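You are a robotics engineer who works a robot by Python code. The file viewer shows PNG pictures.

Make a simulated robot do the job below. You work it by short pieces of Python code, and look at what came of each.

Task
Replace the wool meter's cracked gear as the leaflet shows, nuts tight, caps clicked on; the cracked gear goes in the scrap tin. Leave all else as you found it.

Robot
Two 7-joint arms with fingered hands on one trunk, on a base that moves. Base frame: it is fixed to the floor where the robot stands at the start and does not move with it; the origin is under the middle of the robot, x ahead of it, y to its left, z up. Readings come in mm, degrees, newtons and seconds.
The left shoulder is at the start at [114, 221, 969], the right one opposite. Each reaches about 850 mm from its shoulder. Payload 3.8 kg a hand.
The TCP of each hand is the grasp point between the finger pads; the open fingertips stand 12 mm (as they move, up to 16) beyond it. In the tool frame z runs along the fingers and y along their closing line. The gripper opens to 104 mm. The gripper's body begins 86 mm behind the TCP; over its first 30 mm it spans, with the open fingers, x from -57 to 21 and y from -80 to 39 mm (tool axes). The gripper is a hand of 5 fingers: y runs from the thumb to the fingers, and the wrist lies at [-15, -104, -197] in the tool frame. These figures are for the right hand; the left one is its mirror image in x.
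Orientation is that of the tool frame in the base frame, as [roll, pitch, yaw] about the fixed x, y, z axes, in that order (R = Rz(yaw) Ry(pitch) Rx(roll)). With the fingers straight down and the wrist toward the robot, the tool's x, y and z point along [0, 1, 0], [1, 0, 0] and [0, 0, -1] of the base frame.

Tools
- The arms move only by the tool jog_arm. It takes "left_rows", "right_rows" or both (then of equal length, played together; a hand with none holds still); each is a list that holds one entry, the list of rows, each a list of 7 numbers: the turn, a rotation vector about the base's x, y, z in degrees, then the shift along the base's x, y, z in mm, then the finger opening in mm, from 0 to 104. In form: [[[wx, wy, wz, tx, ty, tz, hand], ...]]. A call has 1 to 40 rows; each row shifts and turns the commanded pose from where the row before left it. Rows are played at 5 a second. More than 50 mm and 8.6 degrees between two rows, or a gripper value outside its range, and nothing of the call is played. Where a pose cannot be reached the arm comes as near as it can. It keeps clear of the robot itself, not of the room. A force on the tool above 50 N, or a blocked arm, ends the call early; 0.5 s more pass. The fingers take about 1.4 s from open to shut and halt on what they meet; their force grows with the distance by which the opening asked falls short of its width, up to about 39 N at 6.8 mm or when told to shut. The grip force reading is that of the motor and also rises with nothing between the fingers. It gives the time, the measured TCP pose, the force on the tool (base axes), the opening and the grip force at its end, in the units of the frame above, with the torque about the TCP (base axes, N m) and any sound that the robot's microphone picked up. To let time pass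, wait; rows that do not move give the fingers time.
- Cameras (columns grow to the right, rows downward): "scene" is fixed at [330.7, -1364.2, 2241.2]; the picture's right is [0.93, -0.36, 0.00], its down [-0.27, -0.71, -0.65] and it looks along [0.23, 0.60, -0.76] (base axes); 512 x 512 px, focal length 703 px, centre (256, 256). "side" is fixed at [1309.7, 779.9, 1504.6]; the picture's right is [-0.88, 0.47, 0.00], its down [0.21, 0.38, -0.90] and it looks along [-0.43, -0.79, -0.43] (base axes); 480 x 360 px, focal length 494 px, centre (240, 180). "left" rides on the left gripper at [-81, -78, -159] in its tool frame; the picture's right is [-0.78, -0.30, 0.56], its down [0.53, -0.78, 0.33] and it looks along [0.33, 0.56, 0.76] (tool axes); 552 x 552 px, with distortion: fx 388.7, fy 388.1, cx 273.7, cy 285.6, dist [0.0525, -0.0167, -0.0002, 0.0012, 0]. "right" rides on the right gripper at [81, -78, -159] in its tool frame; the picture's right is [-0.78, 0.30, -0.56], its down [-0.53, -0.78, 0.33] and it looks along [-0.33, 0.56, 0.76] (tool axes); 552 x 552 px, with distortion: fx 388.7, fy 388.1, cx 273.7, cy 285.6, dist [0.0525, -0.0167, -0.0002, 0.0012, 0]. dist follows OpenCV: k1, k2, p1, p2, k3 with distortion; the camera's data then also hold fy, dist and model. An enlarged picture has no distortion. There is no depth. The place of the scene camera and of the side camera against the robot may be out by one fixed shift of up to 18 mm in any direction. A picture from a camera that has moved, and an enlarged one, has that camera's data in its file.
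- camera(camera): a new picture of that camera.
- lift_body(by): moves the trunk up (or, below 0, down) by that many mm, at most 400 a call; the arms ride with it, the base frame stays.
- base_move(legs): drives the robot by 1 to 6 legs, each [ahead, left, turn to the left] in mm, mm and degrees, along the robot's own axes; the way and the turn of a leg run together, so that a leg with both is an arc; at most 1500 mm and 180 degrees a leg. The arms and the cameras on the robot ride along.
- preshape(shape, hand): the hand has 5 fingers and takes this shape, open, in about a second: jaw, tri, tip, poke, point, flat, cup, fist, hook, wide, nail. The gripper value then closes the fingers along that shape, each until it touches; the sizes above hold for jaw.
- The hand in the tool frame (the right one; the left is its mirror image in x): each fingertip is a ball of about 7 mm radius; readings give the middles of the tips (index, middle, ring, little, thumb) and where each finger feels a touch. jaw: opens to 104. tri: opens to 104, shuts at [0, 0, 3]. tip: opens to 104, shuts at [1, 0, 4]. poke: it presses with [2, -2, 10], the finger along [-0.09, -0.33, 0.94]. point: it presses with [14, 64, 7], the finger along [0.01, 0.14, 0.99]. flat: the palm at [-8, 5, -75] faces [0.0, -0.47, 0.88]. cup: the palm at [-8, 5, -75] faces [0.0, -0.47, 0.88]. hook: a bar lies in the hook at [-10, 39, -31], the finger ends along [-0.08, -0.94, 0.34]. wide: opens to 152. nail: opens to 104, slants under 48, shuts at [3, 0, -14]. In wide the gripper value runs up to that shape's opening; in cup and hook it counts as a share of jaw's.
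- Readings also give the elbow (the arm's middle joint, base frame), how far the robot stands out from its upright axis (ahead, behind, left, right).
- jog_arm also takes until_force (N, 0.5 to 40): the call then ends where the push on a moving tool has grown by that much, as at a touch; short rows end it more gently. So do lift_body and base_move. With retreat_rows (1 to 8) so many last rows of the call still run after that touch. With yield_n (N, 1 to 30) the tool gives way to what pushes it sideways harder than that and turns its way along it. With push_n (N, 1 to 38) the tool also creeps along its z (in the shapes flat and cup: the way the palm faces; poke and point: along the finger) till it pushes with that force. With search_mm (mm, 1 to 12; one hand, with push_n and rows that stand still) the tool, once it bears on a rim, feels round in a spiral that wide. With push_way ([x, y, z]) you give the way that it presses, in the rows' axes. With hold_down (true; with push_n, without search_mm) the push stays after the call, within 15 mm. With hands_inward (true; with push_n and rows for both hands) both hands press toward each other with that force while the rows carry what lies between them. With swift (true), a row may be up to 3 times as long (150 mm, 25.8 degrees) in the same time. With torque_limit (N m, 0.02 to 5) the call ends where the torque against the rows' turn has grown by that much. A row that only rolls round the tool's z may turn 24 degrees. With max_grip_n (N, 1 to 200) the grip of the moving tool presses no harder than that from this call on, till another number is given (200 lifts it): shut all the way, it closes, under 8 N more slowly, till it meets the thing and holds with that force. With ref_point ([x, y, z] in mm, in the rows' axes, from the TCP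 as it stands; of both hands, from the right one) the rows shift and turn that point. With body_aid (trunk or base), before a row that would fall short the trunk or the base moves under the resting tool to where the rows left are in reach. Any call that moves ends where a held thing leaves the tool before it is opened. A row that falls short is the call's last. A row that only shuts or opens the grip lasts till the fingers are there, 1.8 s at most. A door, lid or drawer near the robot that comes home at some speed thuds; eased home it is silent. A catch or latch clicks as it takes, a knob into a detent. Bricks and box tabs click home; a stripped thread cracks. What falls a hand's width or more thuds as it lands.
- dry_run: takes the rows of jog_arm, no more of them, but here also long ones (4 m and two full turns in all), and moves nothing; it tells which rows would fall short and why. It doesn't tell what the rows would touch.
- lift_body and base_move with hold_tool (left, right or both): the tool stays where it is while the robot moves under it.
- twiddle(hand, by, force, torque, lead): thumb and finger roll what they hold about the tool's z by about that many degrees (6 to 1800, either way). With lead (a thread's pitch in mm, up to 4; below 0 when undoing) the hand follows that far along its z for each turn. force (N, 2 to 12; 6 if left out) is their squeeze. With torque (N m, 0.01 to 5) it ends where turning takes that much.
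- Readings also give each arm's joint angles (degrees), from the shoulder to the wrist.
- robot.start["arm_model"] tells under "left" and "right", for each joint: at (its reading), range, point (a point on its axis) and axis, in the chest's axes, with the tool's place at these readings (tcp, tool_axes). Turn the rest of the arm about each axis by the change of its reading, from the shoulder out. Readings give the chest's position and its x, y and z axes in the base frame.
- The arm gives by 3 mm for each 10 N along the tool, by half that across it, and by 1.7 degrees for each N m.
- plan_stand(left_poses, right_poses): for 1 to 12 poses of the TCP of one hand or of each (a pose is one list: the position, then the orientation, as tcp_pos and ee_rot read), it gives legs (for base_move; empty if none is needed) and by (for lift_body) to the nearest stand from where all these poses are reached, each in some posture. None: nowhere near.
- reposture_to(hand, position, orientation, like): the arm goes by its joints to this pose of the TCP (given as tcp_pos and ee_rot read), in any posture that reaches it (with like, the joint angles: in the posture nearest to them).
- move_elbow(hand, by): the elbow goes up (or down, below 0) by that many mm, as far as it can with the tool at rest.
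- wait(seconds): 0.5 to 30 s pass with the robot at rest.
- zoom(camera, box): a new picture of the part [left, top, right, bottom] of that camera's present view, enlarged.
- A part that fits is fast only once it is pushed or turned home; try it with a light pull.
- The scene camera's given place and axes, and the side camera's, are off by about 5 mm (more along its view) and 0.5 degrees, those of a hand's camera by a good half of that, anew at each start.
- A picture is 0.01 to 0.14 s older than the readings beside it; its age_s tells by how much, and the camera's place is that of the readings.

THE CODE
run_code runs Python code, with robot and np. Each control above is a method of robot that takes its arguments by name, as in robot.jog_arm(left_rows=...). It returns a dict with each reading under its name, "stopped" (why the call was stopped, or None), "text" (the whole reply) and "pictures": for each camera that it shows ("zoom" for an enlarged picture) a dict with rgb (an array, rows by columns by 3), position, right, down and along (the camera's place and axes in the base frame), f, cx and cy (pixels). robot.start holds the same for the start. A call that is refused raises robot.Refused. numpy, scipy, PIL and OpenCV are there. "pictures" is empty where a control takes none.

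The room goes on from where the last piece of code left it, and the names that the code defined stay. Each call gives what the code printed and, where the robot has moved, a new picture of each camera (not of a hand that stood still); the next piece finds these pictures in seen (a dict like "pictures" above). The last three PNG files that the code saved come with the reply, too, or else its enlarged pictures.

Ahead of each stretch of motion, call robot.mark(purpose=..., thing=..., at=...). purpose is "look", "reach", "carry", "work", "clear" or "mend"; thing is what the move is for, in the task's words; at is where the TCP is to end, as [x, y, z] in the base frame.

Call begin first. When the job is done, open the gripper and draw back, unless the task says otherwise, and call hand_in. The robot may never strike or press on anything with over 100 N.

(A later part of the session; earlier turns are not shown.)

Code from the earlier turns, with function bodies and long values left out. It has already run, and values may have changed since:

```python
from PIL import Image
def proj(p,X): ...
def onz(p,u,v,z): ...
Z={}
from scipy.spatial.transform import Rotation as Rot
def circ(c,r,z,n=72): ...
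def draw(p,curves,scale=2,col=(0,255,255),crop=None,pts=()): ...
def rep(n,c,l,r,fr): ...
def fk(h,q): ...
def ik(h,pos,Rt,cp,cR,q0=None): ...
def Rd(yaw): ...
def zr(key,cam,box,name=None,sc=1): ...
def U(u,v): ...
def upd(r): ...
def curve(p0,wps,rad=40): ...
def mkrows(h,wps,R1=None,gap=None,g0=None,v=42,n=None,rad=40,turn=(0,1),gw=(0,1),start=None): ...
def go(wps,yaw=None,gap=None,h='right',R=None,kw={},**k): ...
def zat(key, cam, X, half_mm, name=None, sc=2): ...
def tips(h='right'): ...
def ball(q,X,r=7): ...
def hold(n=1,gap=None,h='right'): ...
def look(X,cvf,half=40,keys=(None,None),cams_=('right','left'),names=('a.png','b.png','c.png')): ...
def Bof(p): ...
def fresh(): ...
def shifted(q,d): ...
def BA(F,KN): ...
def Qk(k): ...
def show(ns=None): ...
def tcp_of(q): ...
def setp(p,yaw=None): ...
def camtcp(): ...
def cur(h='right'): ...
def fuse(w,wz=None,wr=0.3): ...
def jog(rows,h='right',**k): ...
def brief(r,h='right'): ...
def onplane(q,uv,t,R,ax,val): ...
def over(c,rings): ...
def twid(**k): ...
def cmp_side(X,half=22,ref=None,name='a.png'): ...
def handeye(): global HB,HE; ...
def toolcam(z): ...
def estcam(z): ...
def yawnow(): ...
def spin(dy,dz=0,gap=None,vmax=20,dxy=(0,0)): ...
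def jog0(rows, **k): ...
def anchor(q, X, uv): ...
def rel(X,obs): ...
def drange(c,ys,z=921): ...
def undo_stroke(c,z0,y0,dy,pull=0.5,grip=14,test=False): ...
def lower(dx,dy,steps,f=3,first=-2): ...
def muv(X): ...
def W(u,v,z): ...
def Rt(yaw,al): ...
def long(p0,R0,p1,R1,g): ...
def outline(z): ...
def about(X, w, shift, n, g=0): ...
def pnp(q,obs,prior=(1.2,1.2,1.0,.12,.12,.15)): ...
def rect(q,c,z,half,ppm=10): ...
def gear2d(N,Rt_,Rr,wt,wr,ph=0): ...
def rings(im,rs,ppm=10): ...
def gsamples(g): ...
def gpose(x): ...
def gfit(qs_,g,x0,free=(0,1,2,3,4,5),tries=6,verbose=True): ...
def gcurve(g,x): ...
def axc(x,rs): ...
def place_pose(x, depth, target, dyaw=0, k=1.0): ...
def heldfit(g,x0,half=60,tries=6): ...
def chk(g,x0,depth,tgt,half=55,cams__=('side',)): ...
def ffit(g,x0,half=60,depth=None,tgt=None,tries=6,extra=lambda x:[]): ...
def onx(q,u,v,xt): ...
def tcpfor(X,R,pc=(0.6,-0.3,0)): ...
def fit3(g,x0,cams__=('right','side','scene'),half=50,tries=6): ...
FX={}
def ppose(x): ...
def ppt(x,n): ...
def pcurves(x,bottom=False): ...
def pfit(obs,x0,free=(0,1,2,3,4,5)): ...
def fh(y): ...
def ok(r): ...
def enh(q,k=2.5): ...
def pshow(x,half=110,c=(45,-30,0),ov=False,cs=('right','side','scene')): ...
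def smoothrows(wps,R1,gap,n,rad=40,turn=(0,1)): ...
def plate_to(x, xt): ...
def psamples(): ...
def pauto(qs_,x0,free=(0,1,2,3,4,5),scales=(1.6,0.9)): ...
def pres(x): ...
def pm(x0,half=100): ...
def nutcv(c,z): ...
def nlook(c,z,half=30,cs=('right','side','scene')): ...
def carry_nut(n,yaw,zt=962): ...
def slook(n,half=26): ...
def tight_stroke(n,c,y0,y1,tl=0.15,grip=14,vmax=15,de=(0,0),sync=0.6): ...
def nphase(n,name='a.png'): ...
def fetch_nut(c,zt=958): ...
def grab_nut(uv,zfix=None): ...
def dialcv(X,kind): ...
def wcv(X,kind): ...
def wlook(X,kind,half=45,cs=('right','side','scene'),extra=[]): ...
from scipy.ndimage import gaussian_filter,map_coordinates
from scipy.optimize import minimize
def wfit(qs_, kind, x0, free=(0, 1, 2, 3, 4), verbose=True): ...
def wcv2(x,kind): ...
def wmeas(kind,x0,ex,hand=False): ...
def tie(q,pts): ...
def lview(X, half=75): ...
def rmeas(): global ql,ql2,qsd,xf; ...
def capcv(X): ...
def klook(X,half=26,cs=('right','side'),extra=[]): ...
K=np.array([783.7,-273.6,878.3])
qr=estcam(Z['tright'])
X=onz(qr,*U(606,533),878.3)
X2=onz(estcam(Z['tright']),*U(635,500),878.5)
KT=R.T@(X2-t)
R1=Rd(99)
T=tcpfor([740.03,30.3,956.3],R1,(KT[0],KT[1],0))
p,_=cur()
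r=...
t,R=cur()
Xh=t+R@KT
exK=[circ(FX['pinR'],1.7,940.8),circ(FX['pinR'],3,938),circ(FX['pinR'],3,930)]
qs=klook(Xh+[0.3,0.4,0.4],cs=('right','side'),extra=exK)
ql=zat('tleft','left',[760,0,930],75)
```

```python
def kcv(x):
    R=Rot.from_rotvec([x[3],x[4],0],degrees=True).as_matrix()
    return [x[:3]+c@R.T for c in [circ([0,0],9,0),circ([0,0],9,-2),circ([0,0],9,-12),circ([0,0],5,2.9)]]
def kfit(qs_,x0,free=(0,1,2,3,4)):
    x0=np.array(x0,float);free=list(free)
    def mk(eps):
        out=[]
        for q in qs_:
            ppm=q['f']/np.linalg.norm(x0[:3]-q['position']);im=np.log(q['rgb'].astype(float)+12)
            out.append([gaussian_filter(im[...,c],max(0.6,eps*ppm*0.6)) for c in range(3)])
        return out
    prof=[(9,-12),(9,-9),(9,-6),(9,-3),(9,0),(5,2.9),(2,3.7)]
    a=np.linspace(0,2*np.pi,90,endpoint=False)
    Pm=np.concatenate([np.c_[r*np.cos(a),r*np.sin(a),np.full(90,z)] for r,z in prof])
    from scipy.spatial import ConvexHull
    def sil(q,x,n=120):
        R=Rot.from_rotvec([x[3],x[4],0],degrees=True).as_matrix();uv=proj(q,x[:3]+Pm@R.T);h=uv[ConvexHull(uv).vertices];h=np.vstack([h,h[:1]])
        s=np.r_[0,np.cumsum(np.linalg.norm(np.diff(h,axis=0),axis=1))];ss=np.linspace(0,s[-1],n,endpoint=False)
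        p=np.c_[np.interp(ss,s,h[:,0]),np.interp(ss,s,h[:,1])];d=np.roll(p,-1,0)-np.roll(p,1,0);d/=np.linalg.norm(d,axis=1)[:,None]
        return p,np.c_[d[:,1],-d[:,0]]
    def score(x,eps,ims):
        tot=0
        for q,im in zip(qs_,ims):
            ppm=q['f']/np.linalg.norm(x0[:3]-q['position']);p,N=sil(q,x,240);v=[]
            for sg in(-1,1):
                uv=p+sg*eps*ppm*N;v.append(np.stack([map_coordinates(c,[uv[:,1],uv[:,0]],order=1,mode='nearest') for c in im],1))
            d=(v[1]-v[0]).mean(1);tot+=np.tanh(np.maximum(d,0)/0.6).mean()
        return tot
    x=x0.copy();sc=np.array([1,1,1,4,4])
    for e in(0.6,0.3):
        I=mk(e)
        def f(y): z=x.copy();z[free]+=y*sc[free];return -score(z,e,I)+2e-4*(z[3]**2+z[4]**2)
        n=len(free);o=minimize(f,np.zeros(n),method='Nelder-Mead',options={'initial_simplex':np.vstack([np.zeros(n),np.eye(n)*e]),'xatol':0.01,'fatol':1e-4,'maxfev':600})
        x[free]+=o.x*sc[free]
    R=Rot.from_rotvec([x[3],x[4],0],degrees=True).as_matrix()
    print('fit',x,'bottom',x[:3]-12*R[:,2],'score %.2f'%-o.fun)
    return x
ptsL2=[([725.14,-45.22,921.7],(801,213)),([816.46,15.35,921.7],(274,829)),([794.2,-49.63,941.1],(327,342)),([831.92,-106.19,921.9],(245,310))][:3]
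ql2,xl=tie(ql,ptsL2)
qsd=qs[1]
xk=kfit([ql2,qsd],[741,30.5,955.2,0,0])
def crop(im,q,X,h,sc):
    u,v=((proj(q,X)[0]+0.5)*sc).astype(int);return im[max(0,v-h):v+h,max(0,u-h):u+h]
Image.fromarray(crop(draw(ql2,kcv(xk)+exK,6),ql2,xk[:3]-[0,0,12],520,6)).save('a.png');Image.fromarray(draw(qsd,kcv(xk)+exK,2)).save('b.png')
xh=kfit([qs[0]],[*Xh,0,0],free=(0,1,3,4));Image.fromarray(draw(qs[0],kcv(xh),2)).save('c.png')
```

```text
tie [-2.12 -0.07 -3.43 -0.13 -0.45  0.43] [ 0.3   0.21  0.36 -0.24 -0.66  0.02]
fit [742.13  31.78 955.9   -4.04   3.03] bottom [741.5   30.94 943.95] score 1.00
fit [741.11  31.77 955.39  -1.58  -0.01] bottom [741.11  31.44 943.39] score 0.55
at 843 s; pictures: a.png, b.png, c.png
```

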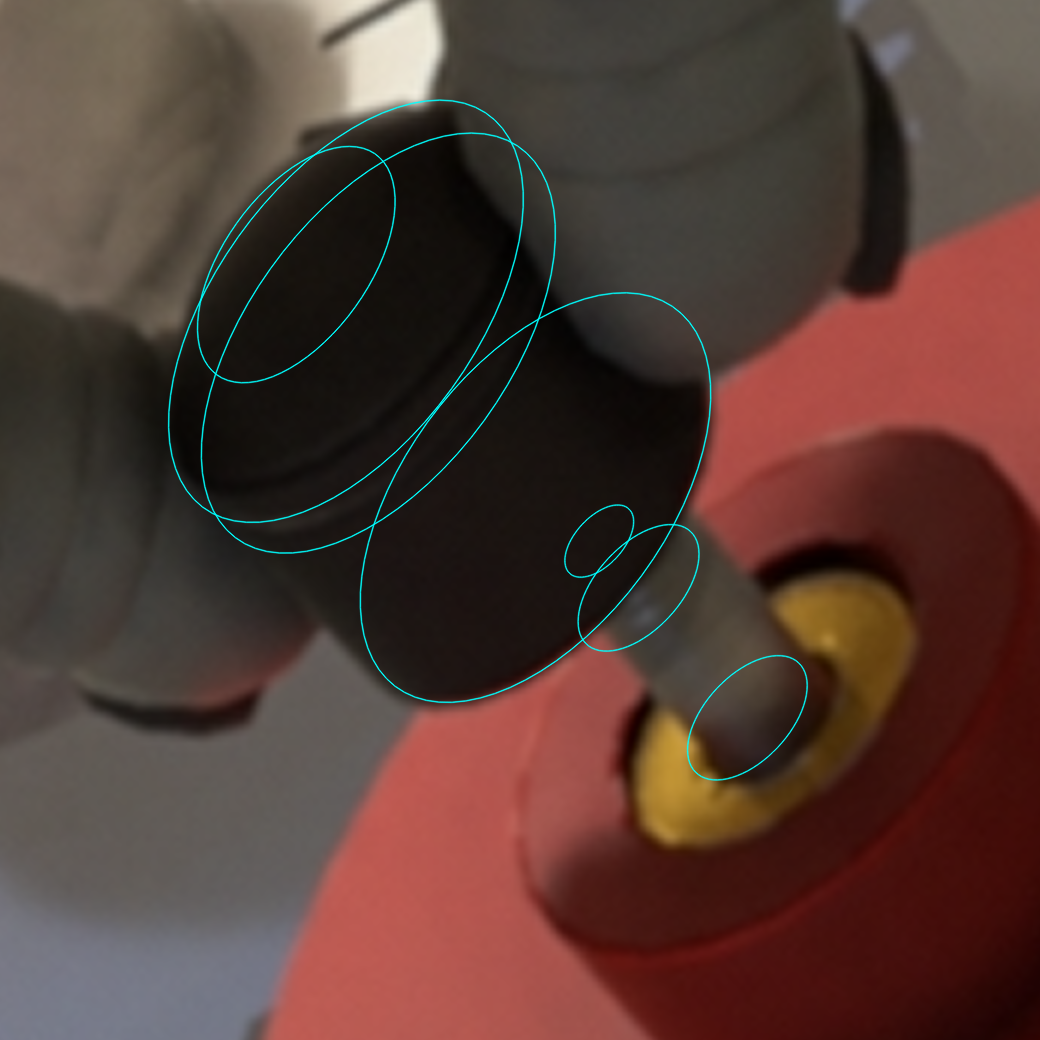

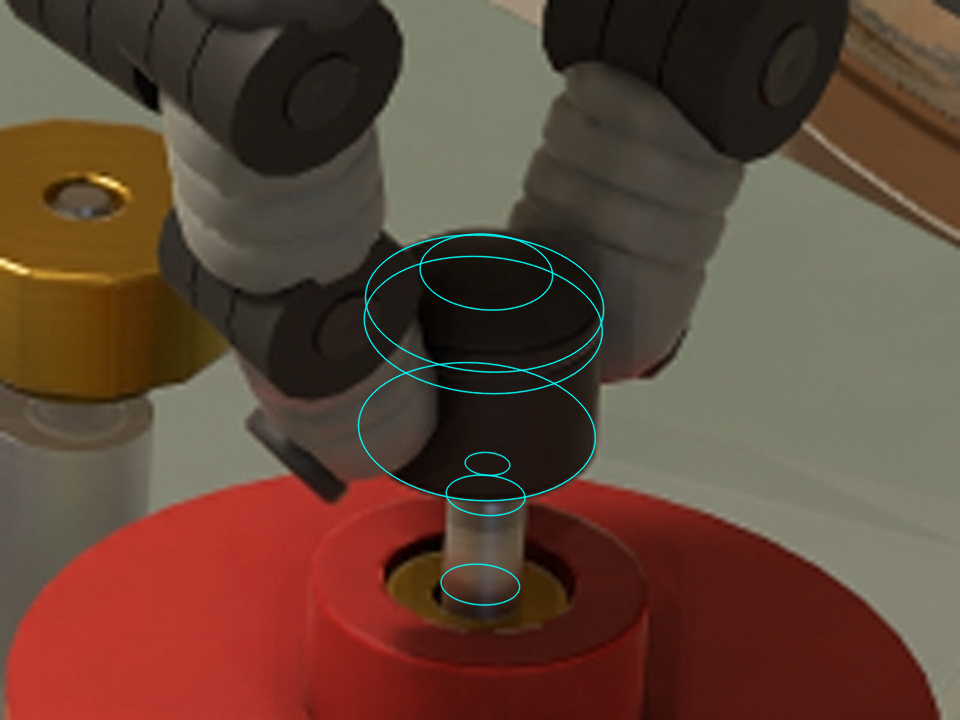

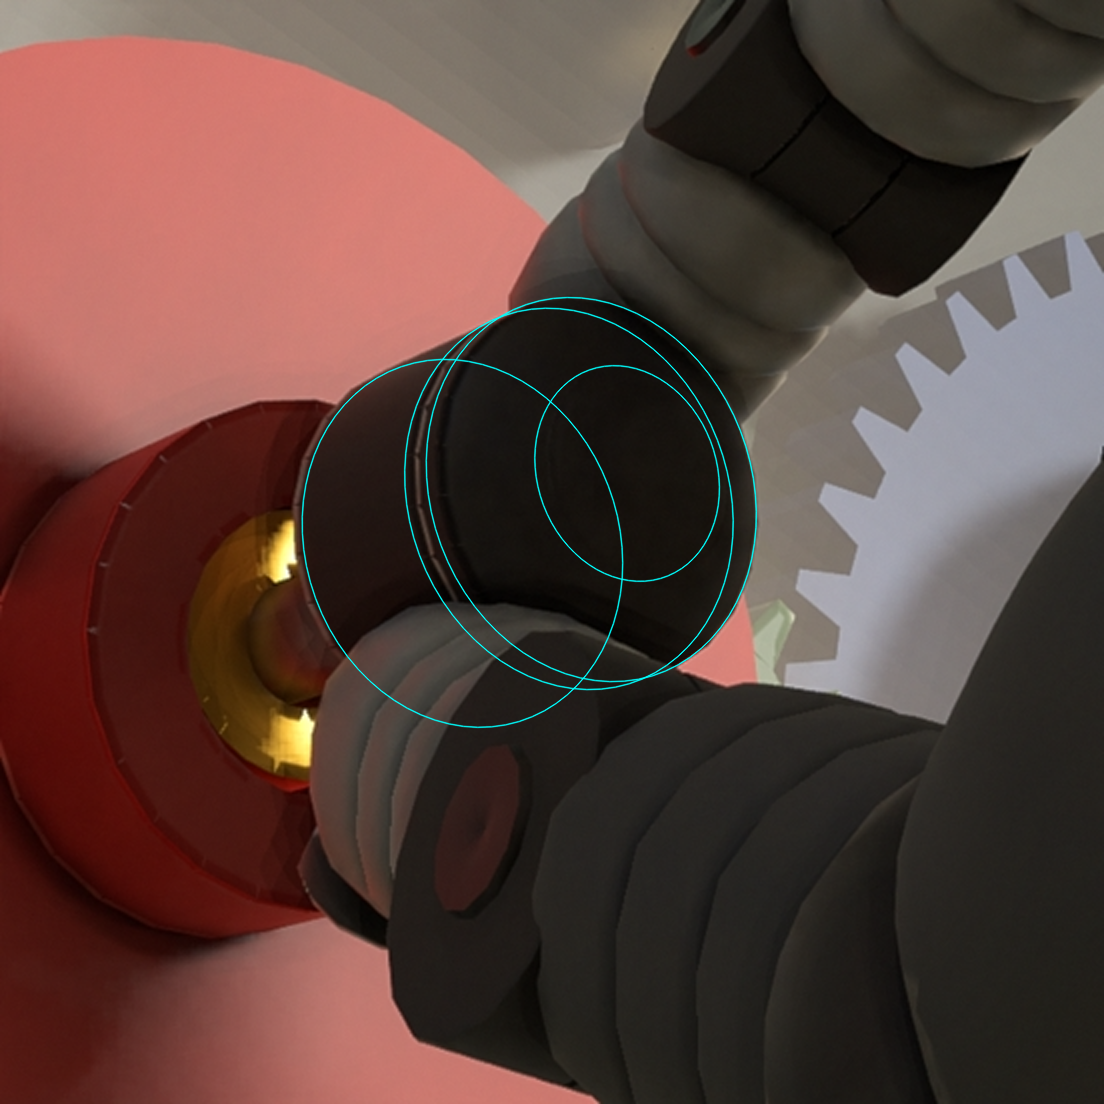

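```python
for z in(929.0,929.7,930.4):
    print(z,onz(qs[0],*U(300,643),z))
t,R=cur()
c0=onz(qs[0],*U(300,643),929.5)
Image.fromarray(draw(qs[0],[circ(c0,3,929.5),circ(c0,7,929.5),circ(c0,13,930.5),circ(c0,3,938),circ(c0,1.7,941.3)]+kcv(xh),2)).save('a.png')
for zz in (955.3,956.0):
    xk2=kfit([ql2,qsd],[741.3,31,zz,0,0],free=(0,1,2))
Image.fromarray(crop(draw(ql2,kcv(xk2)+exK,6),ql2,xk[:3]-[0,0,12],520,6)).save('b.png');Image.fromarray(draw(qsd,kcv(xk2)+exK,2)).save('c.png')
```

```text
929.0 [738.28  31.03 929.  ]
929.7 [737.95  31.28 929.7 ]
930.4 [737.61  31.53 930.4 ]
fit [741.86  31.27 955.73   0.     0.  ] bottom [741.86  31.27 943.73] score 0.94
fit [741.86  31.27 955.73   0.     0.  ] bottom [741.86  31.27 943.73] score 0.94
at 843 s; pictures: a.png, b.png, c.png
```

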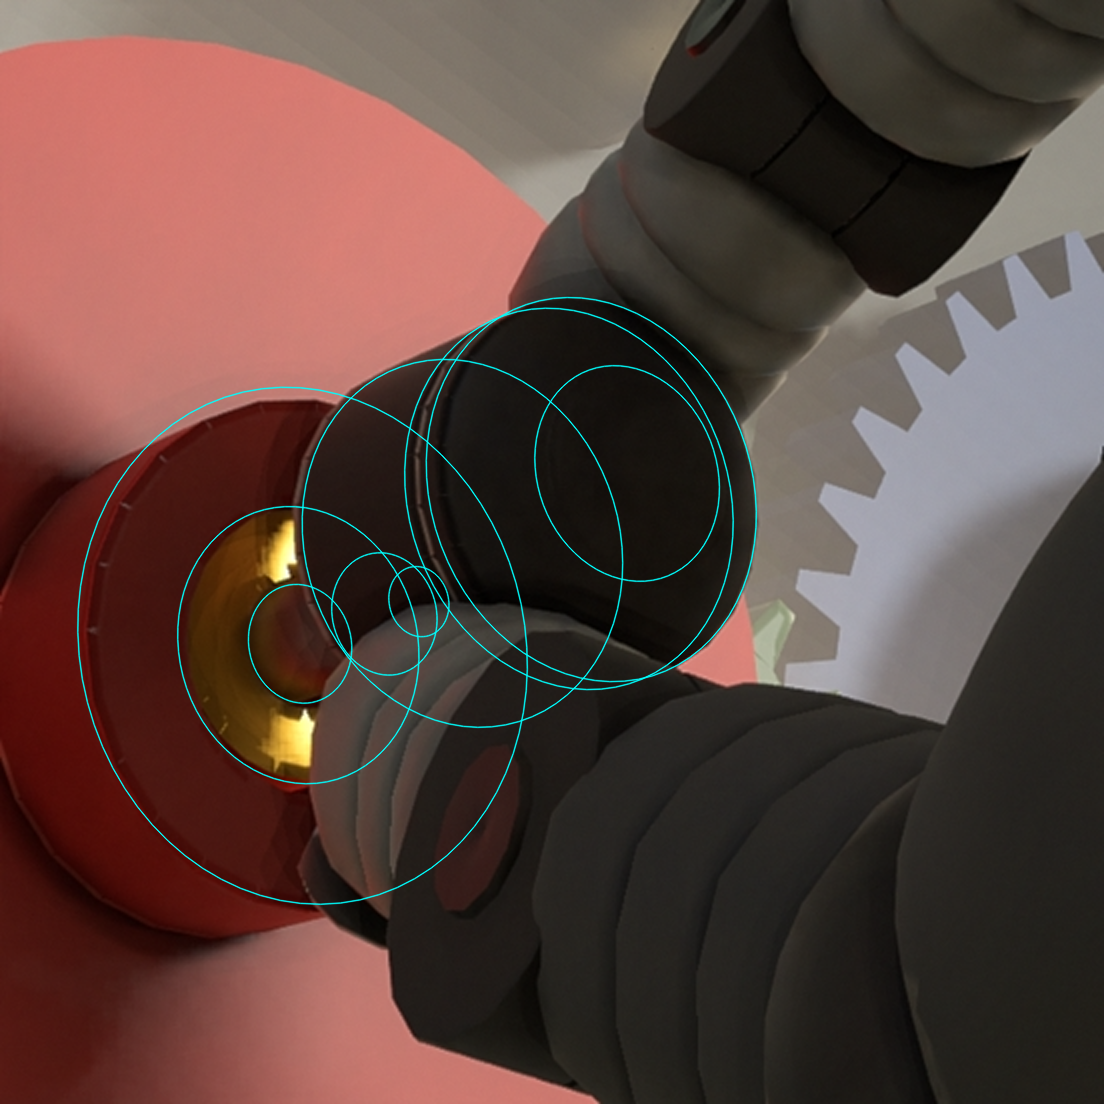

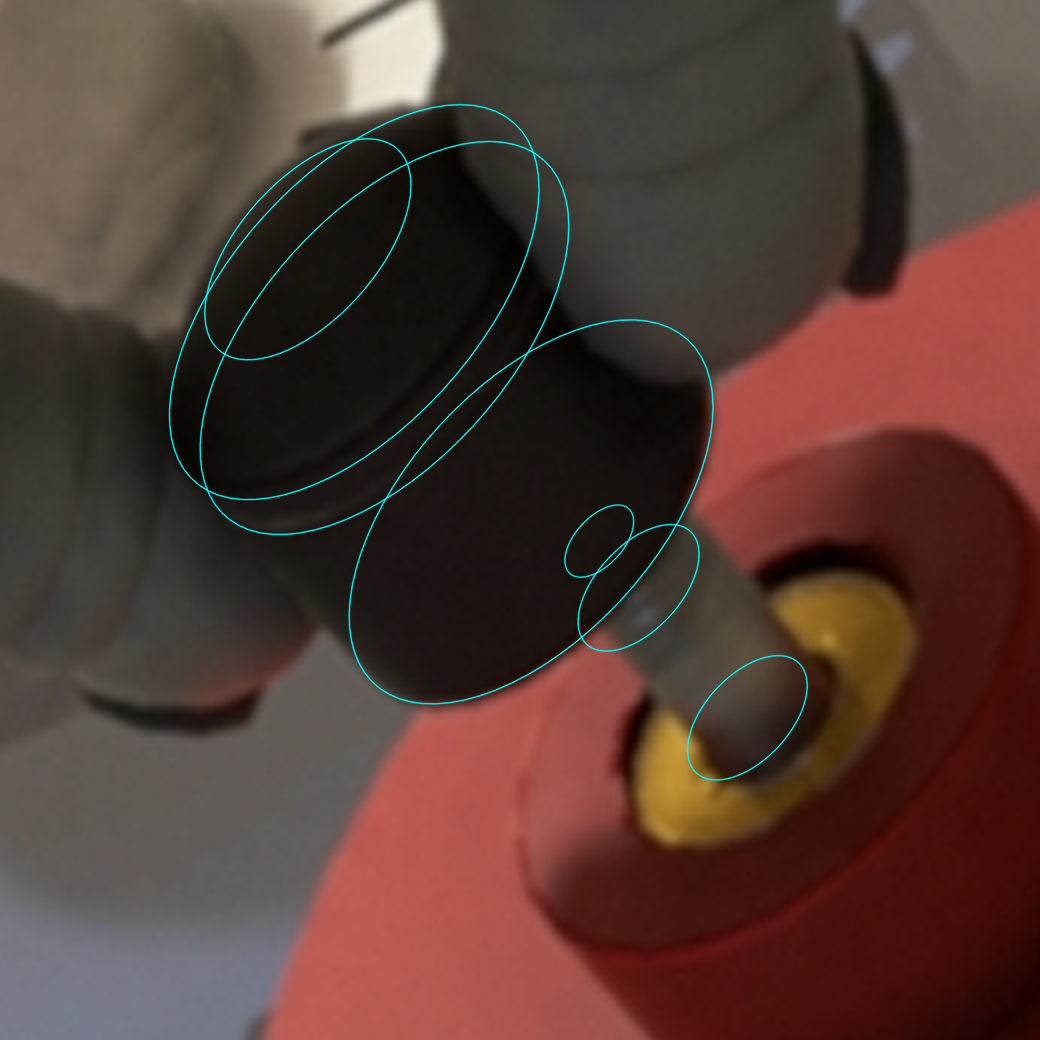

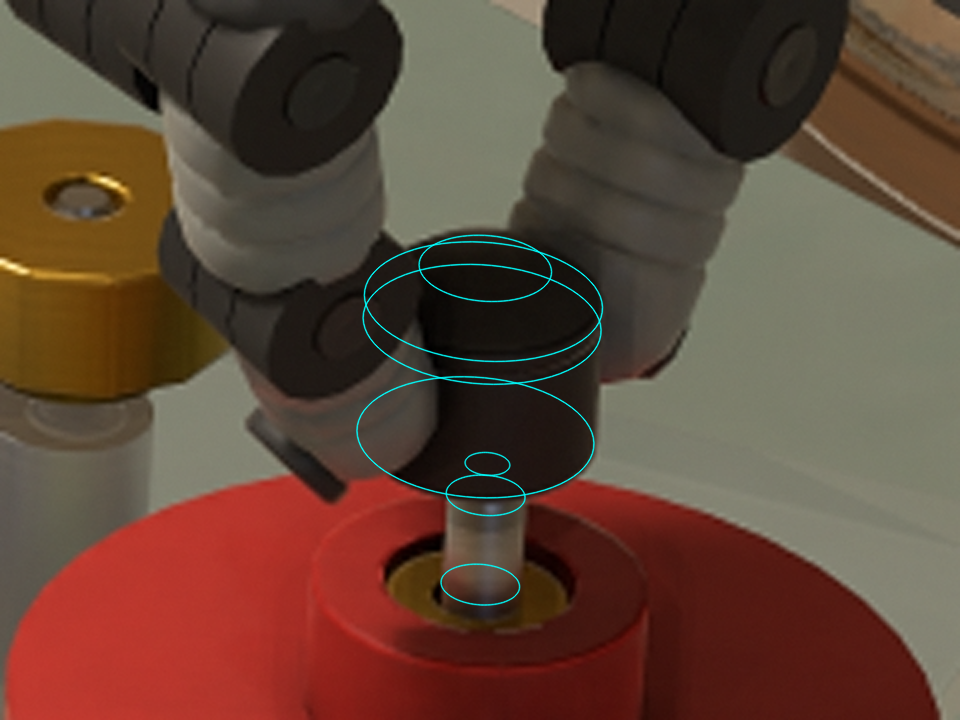

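```python
r=jog([[0,0,0,-0.8,-0.1,-0.4,0],[0,0,0,-0.6,-0.1,-0.8,0]]+[[0,0,0,0,0,-dz,0] for dz in(1,1.2,1.5,1.8,2,2,1.5,1.2,1,1)],until_force=4)
print(r['text'][-600:])
def kmeas(pin,x0=None):
    global ql,qsd
    t,R=cur();X=np.array([FX[pin][0],FX[pin][1],t[2]-0.2])
    ex=[circ(FX[pin],3,930)]
    zat('tright','right',X-[0,0,5],26);Image.fromarray(draw(estcam(Z['tright']),[],2)).save('a.png')
    qsd=zat('tside','side',X-[0,0,5],34);Image.fromarray(draw(qsd,capcv([X[0],X[1],942.6])+ex,2)).save('b.png')
    ql=zat('tleft','left',X-[0,0,5],36);Image.fromarray(draw(ql,[],2)).save('c.png')
kmeas('pinR')
```

```text
t 846.1 | pos [738.8, 28.6, 944.1] rot [179.7, 0.1, 99.1] F [-0.5, -0.4, 0.7] T [0.01, 0.0, -0.04] gap 9.5 grip 17.8 tips [[0.8, 11.8, 3.5], [0.1, -12.6, 2.8]]
    right_touch: [[1.1, 8.9, 3.7], -, -, -, [0.5, -8.3, 2.4]]
    stopped in row 12 (right hand): the force on the tool changed by as much as was asked; the commanded pose now lies on the row's line, as far along as the tool got
   est [739.15  29.   943.87] meas [739.15  29.   943.87] rot [179.87   0.05  99.05]
, -8.3, 2.4]]
right_joint angles: [86.1, -0.6, -98.1, 87.8, 45.1, -80.5, 91.0]
right_elbow: [630.7, -327.4, 1187.5]
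right joints allow a turn about the tool's z of: [50.0, -140.0]
trunk travel left (down, up): [-306.0, 150.0]
robot x, y, heading: [301.9, -164.4, 4.7]
stands out: [518.0, 366.0, 559.0, 331.0]
chest position: [288.3, -166.8, 1235.1]
chest axes: [[0.9948, 0.0817, -0.0608], [-0.0819, 0.9966, 0.0], [0.0606, 0.005, 0.9981]]
stopped in row 12 (right hand): the force on the tool changed by as much as was asked; the commanded pose now lies on the row's line, as far along as the tool got
at 846 s; pictures: scene, right, side, a.png, b.png, c.png
```

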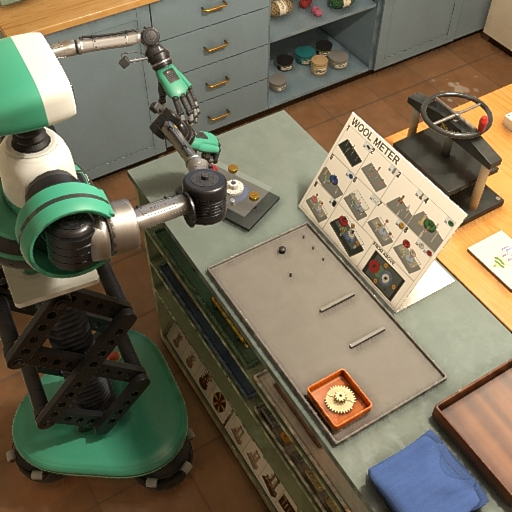

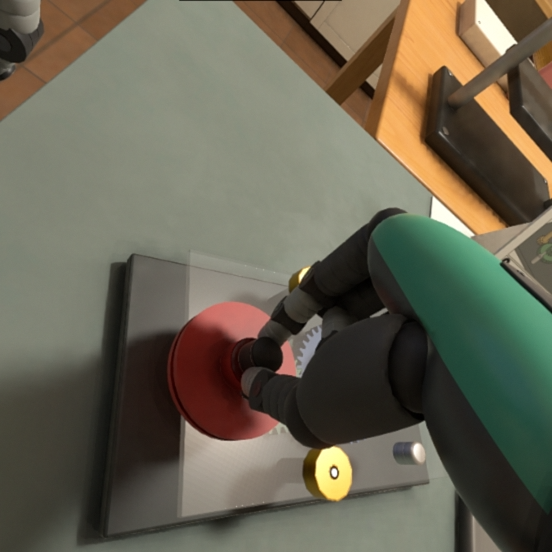

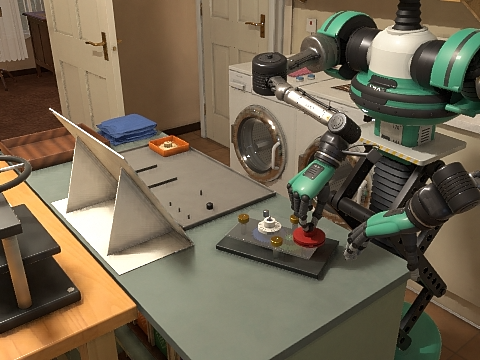

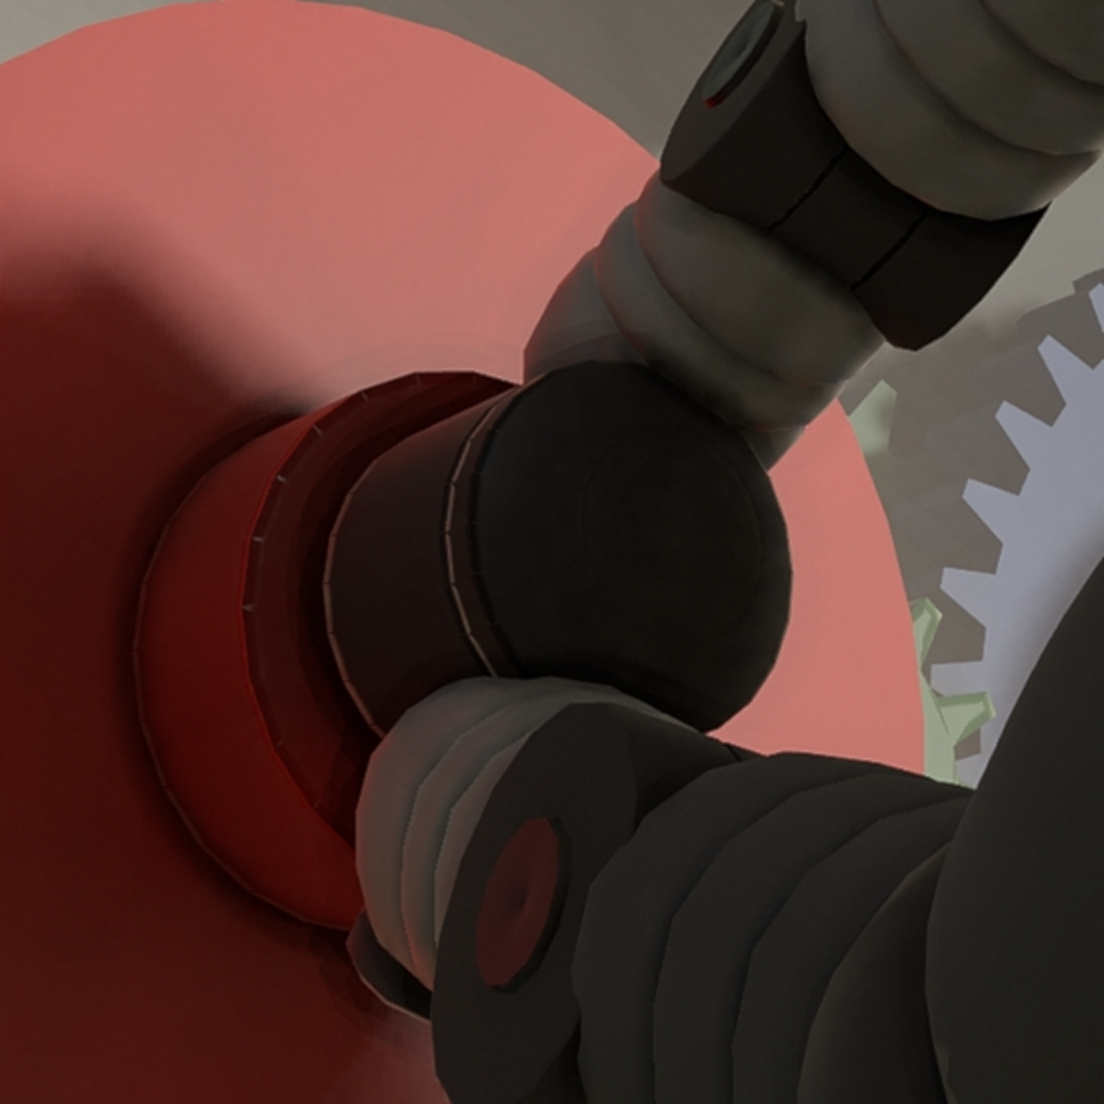

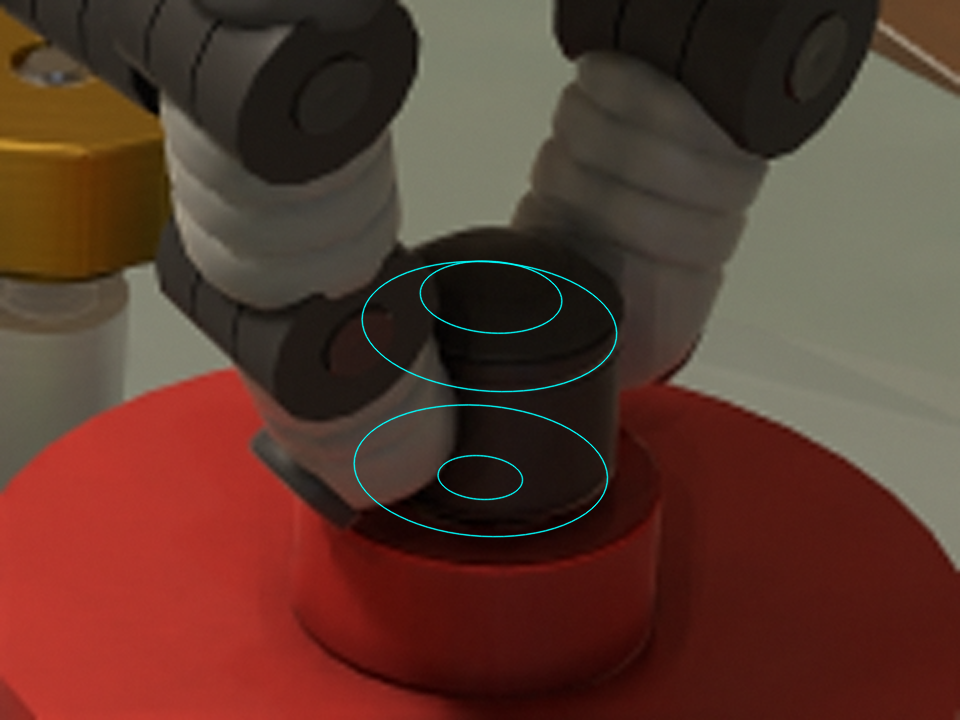

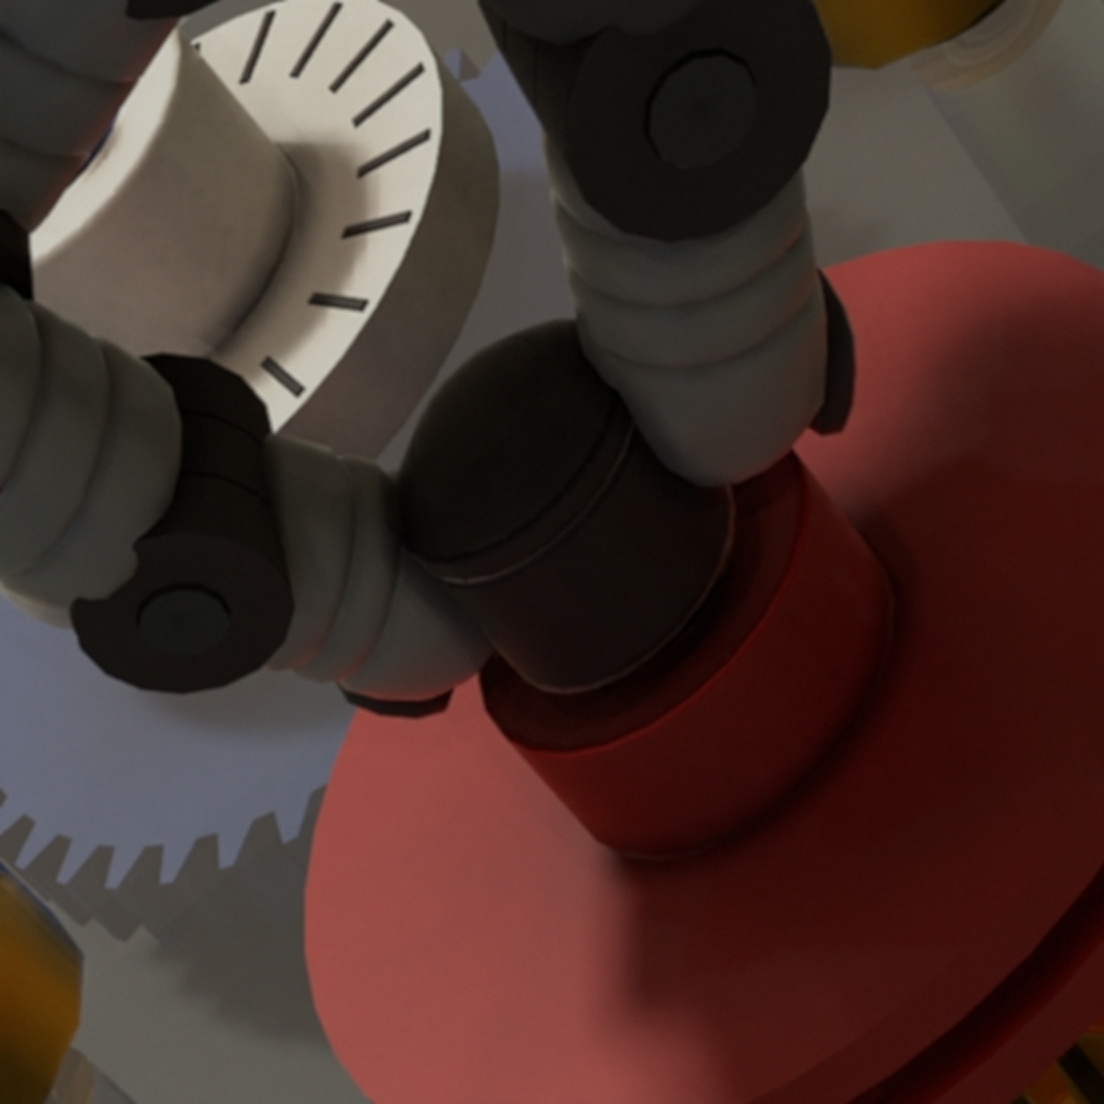

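```python
p,_=cur();robot.mark(purpose='work',thing='first black cap, press till it clicks',at=[p[0],p[1],942])
r=jog0([[0,0,0,0.3 if i<2 else 0,0.3 if i<2 else 0,-1,0] for i in range(8)],until_force=20)
print([l for l in r['text'].split('\n') if 'sound' in l or 'click' in l or 'heard' in l])
kmeas('pinR')
```

```text
t 847.9 | pos [740.4, 29.9, 940.8] rot [179.4, -0.1, 99.1] F [0.2, -0.6, 12.6] T [0.0, -0.05, -0.06] gap 9.5 grip 18.0 tips [[0.8, 11.8, 3.5], [-1.0, -13.5, 2.6]]
    right_touch: [[1.8, 8.9, 3.7], -, -, -, [-0.7, -8.0, 2.7]]
    heard: snap
['heard: snap']
at 848 s; pictures: scene, side, a.png, b.png, c.png
```

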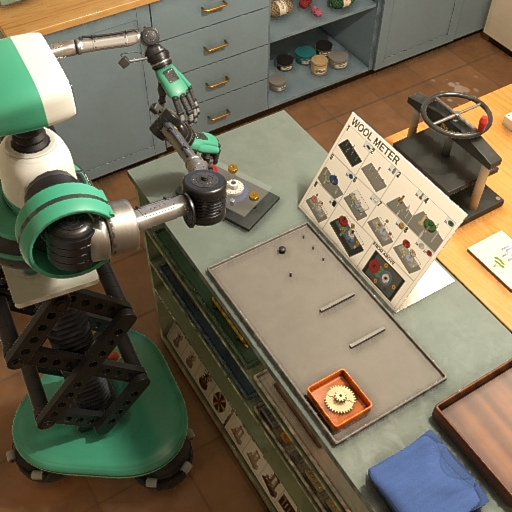

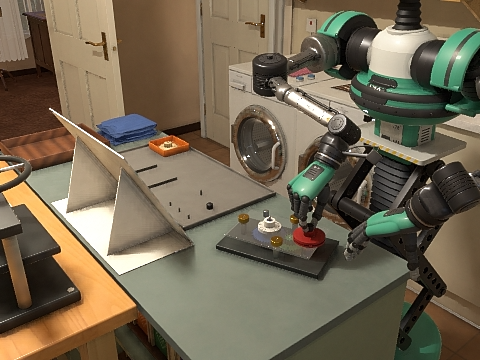

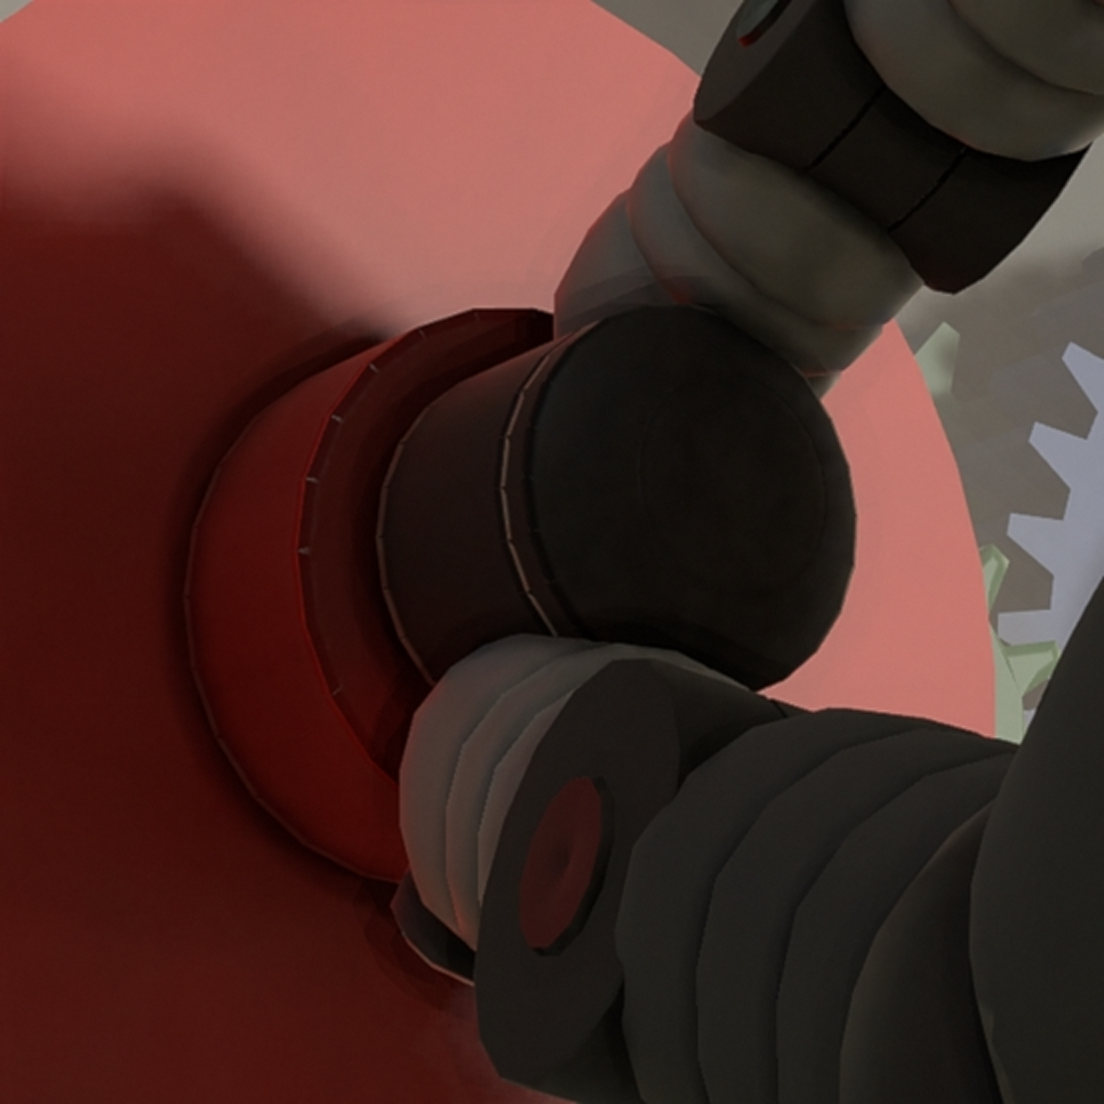

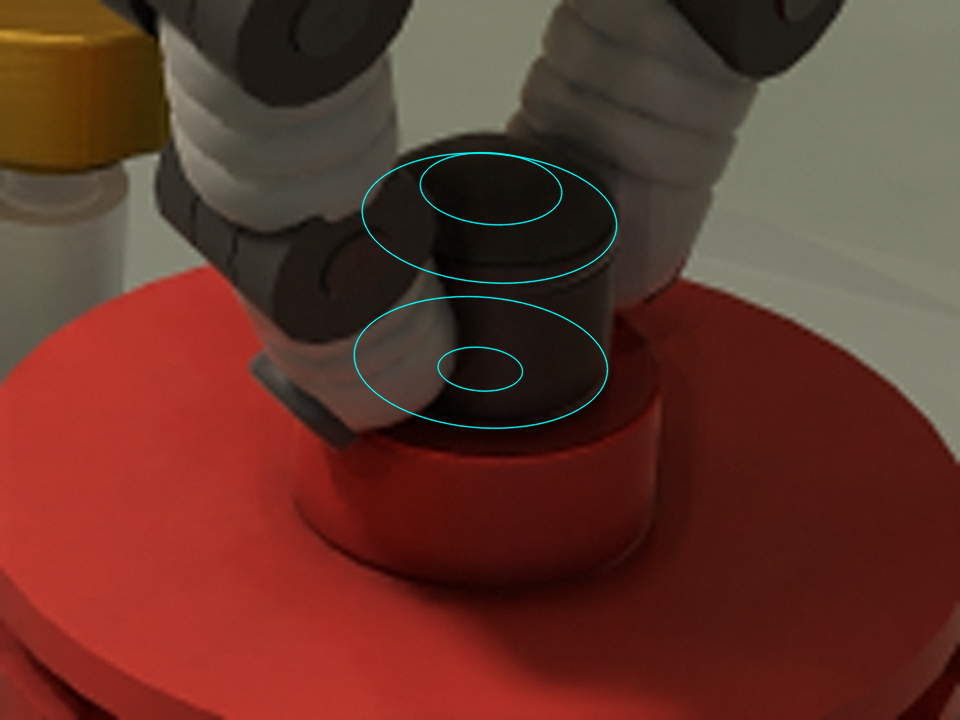

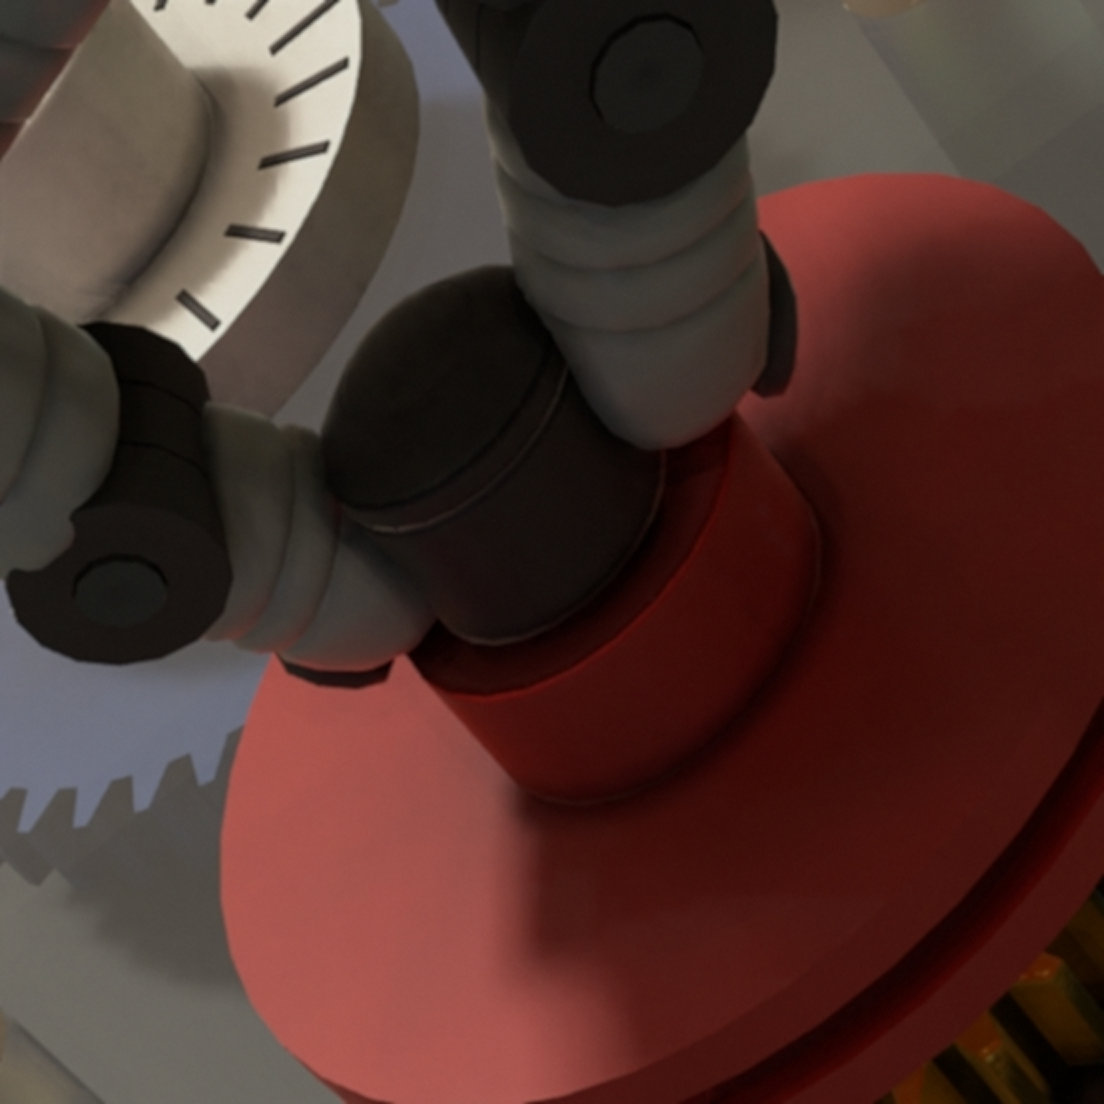

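```python
robot.mark(purpose='work',thing='first black cap, light pull to check it',at=[p[0],p[1],942.5])
r=jog0([[0,0,0,0,0,dz,0] for dz in(1.5,2,1.2)])
r=jog0([[0,0,0,0,0,0.5,0] for i in range(6)],until_force=3)
print([l for l in r['text'].split('\n') if 'heard' in l])
cmp_side([740.4,31,938],half=22,name='a.png')
```

```text
t 848.7 | pos [740.0, 29.9, 942.1] rot [179.6, 0.0, 99.0] F [-1.3, -0.8, 5.3] T [0.0, -0.03, 0.02] gap 9.5 grip 17.9 tips [[0.8, 11.8, 3.5], [-1.0, -13.5, 2.6]]
    right_touch: [[0.7, 9.5, 4.6], -, -, -, [-0.9, -8.4, 2.3]]
t 850.4 | pos [739.9, 29.3, 942.5] rot [179.7, 0.1, 99.1] F [0.2, -1.1, -0.6] T [-0.01, -0.05, 0.06] gap 9.1 grip 18.1 tips [[0.8, 11.8, 3.5], [0.1, -13.8, 4.0]]
    right_touch: [[1.2, 7.6, 3.9], -, -, -, [0.1, -8.5, 1.8]]
[]
at 850 s; pictures: scene, side, a.png
```

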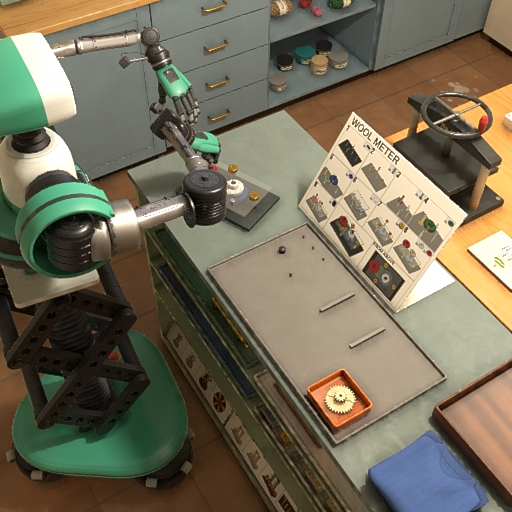

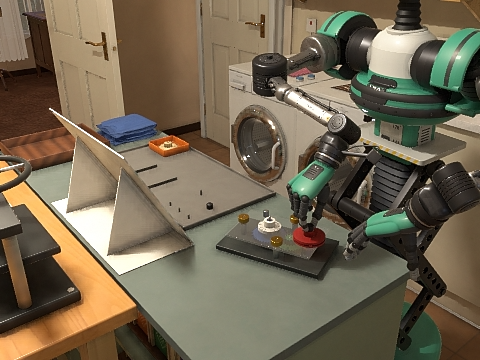

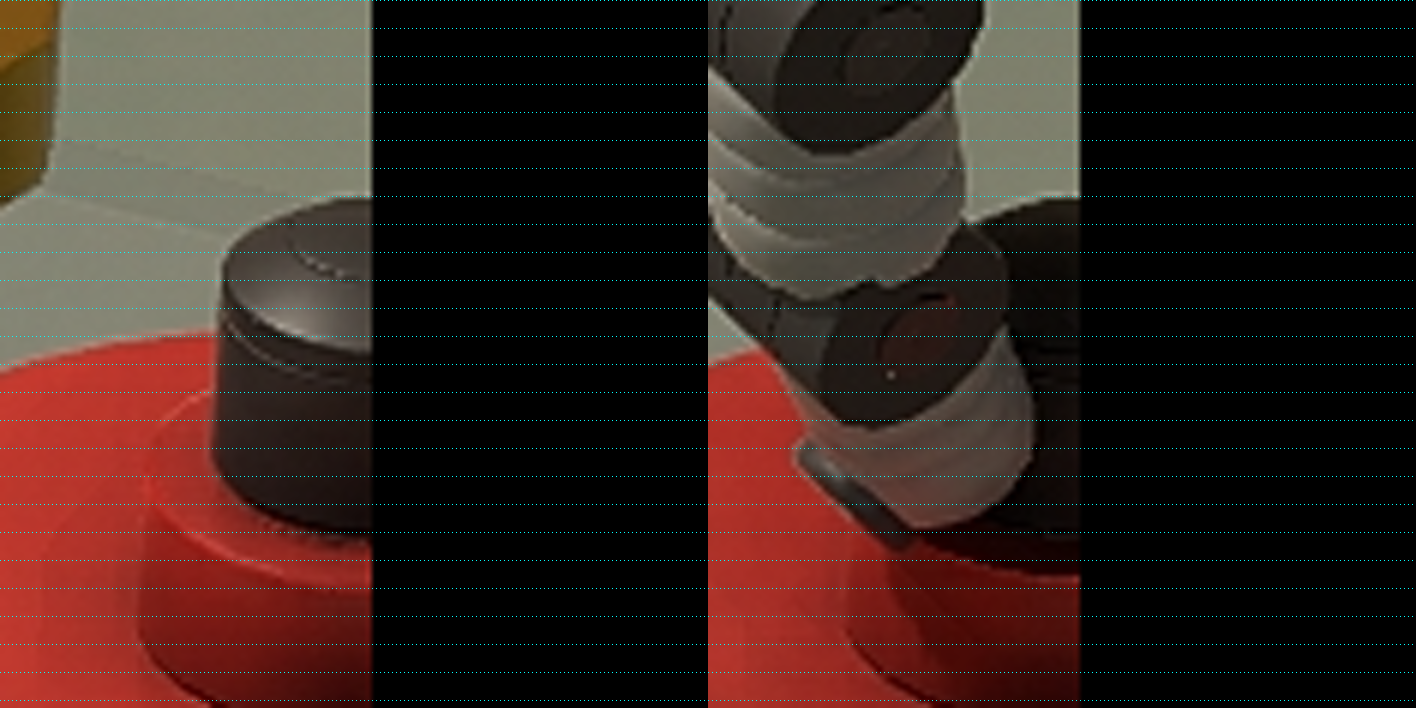

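```python
r=jog0([[0,0,0,0,0,0.7,0],[0,0,0,0,0,0.6,0]])
print([l for l in r['text'].split('\n') if 'heard' in l])
cmp_side([740.4,31,938],half=22,name='a.png')
```

```text
t 851.0 | pos [740.0, 29.2, 942.8] rot [179.7, 0.1, 99.1] F [-0.8, -1.0, -4.2] T [0.0, -0.02, 0.04] gap 9.0 grip 18.2 tips [[0.8, 11.8, 3.5], [0.1, -13.8, 4.0]]
    right_touch: [[1.2, 7.8, 4.1], -, -, -, [-0.5, -9.5, 1.6]]
[]
at 851 s; pictures: scene, side, a.png
```

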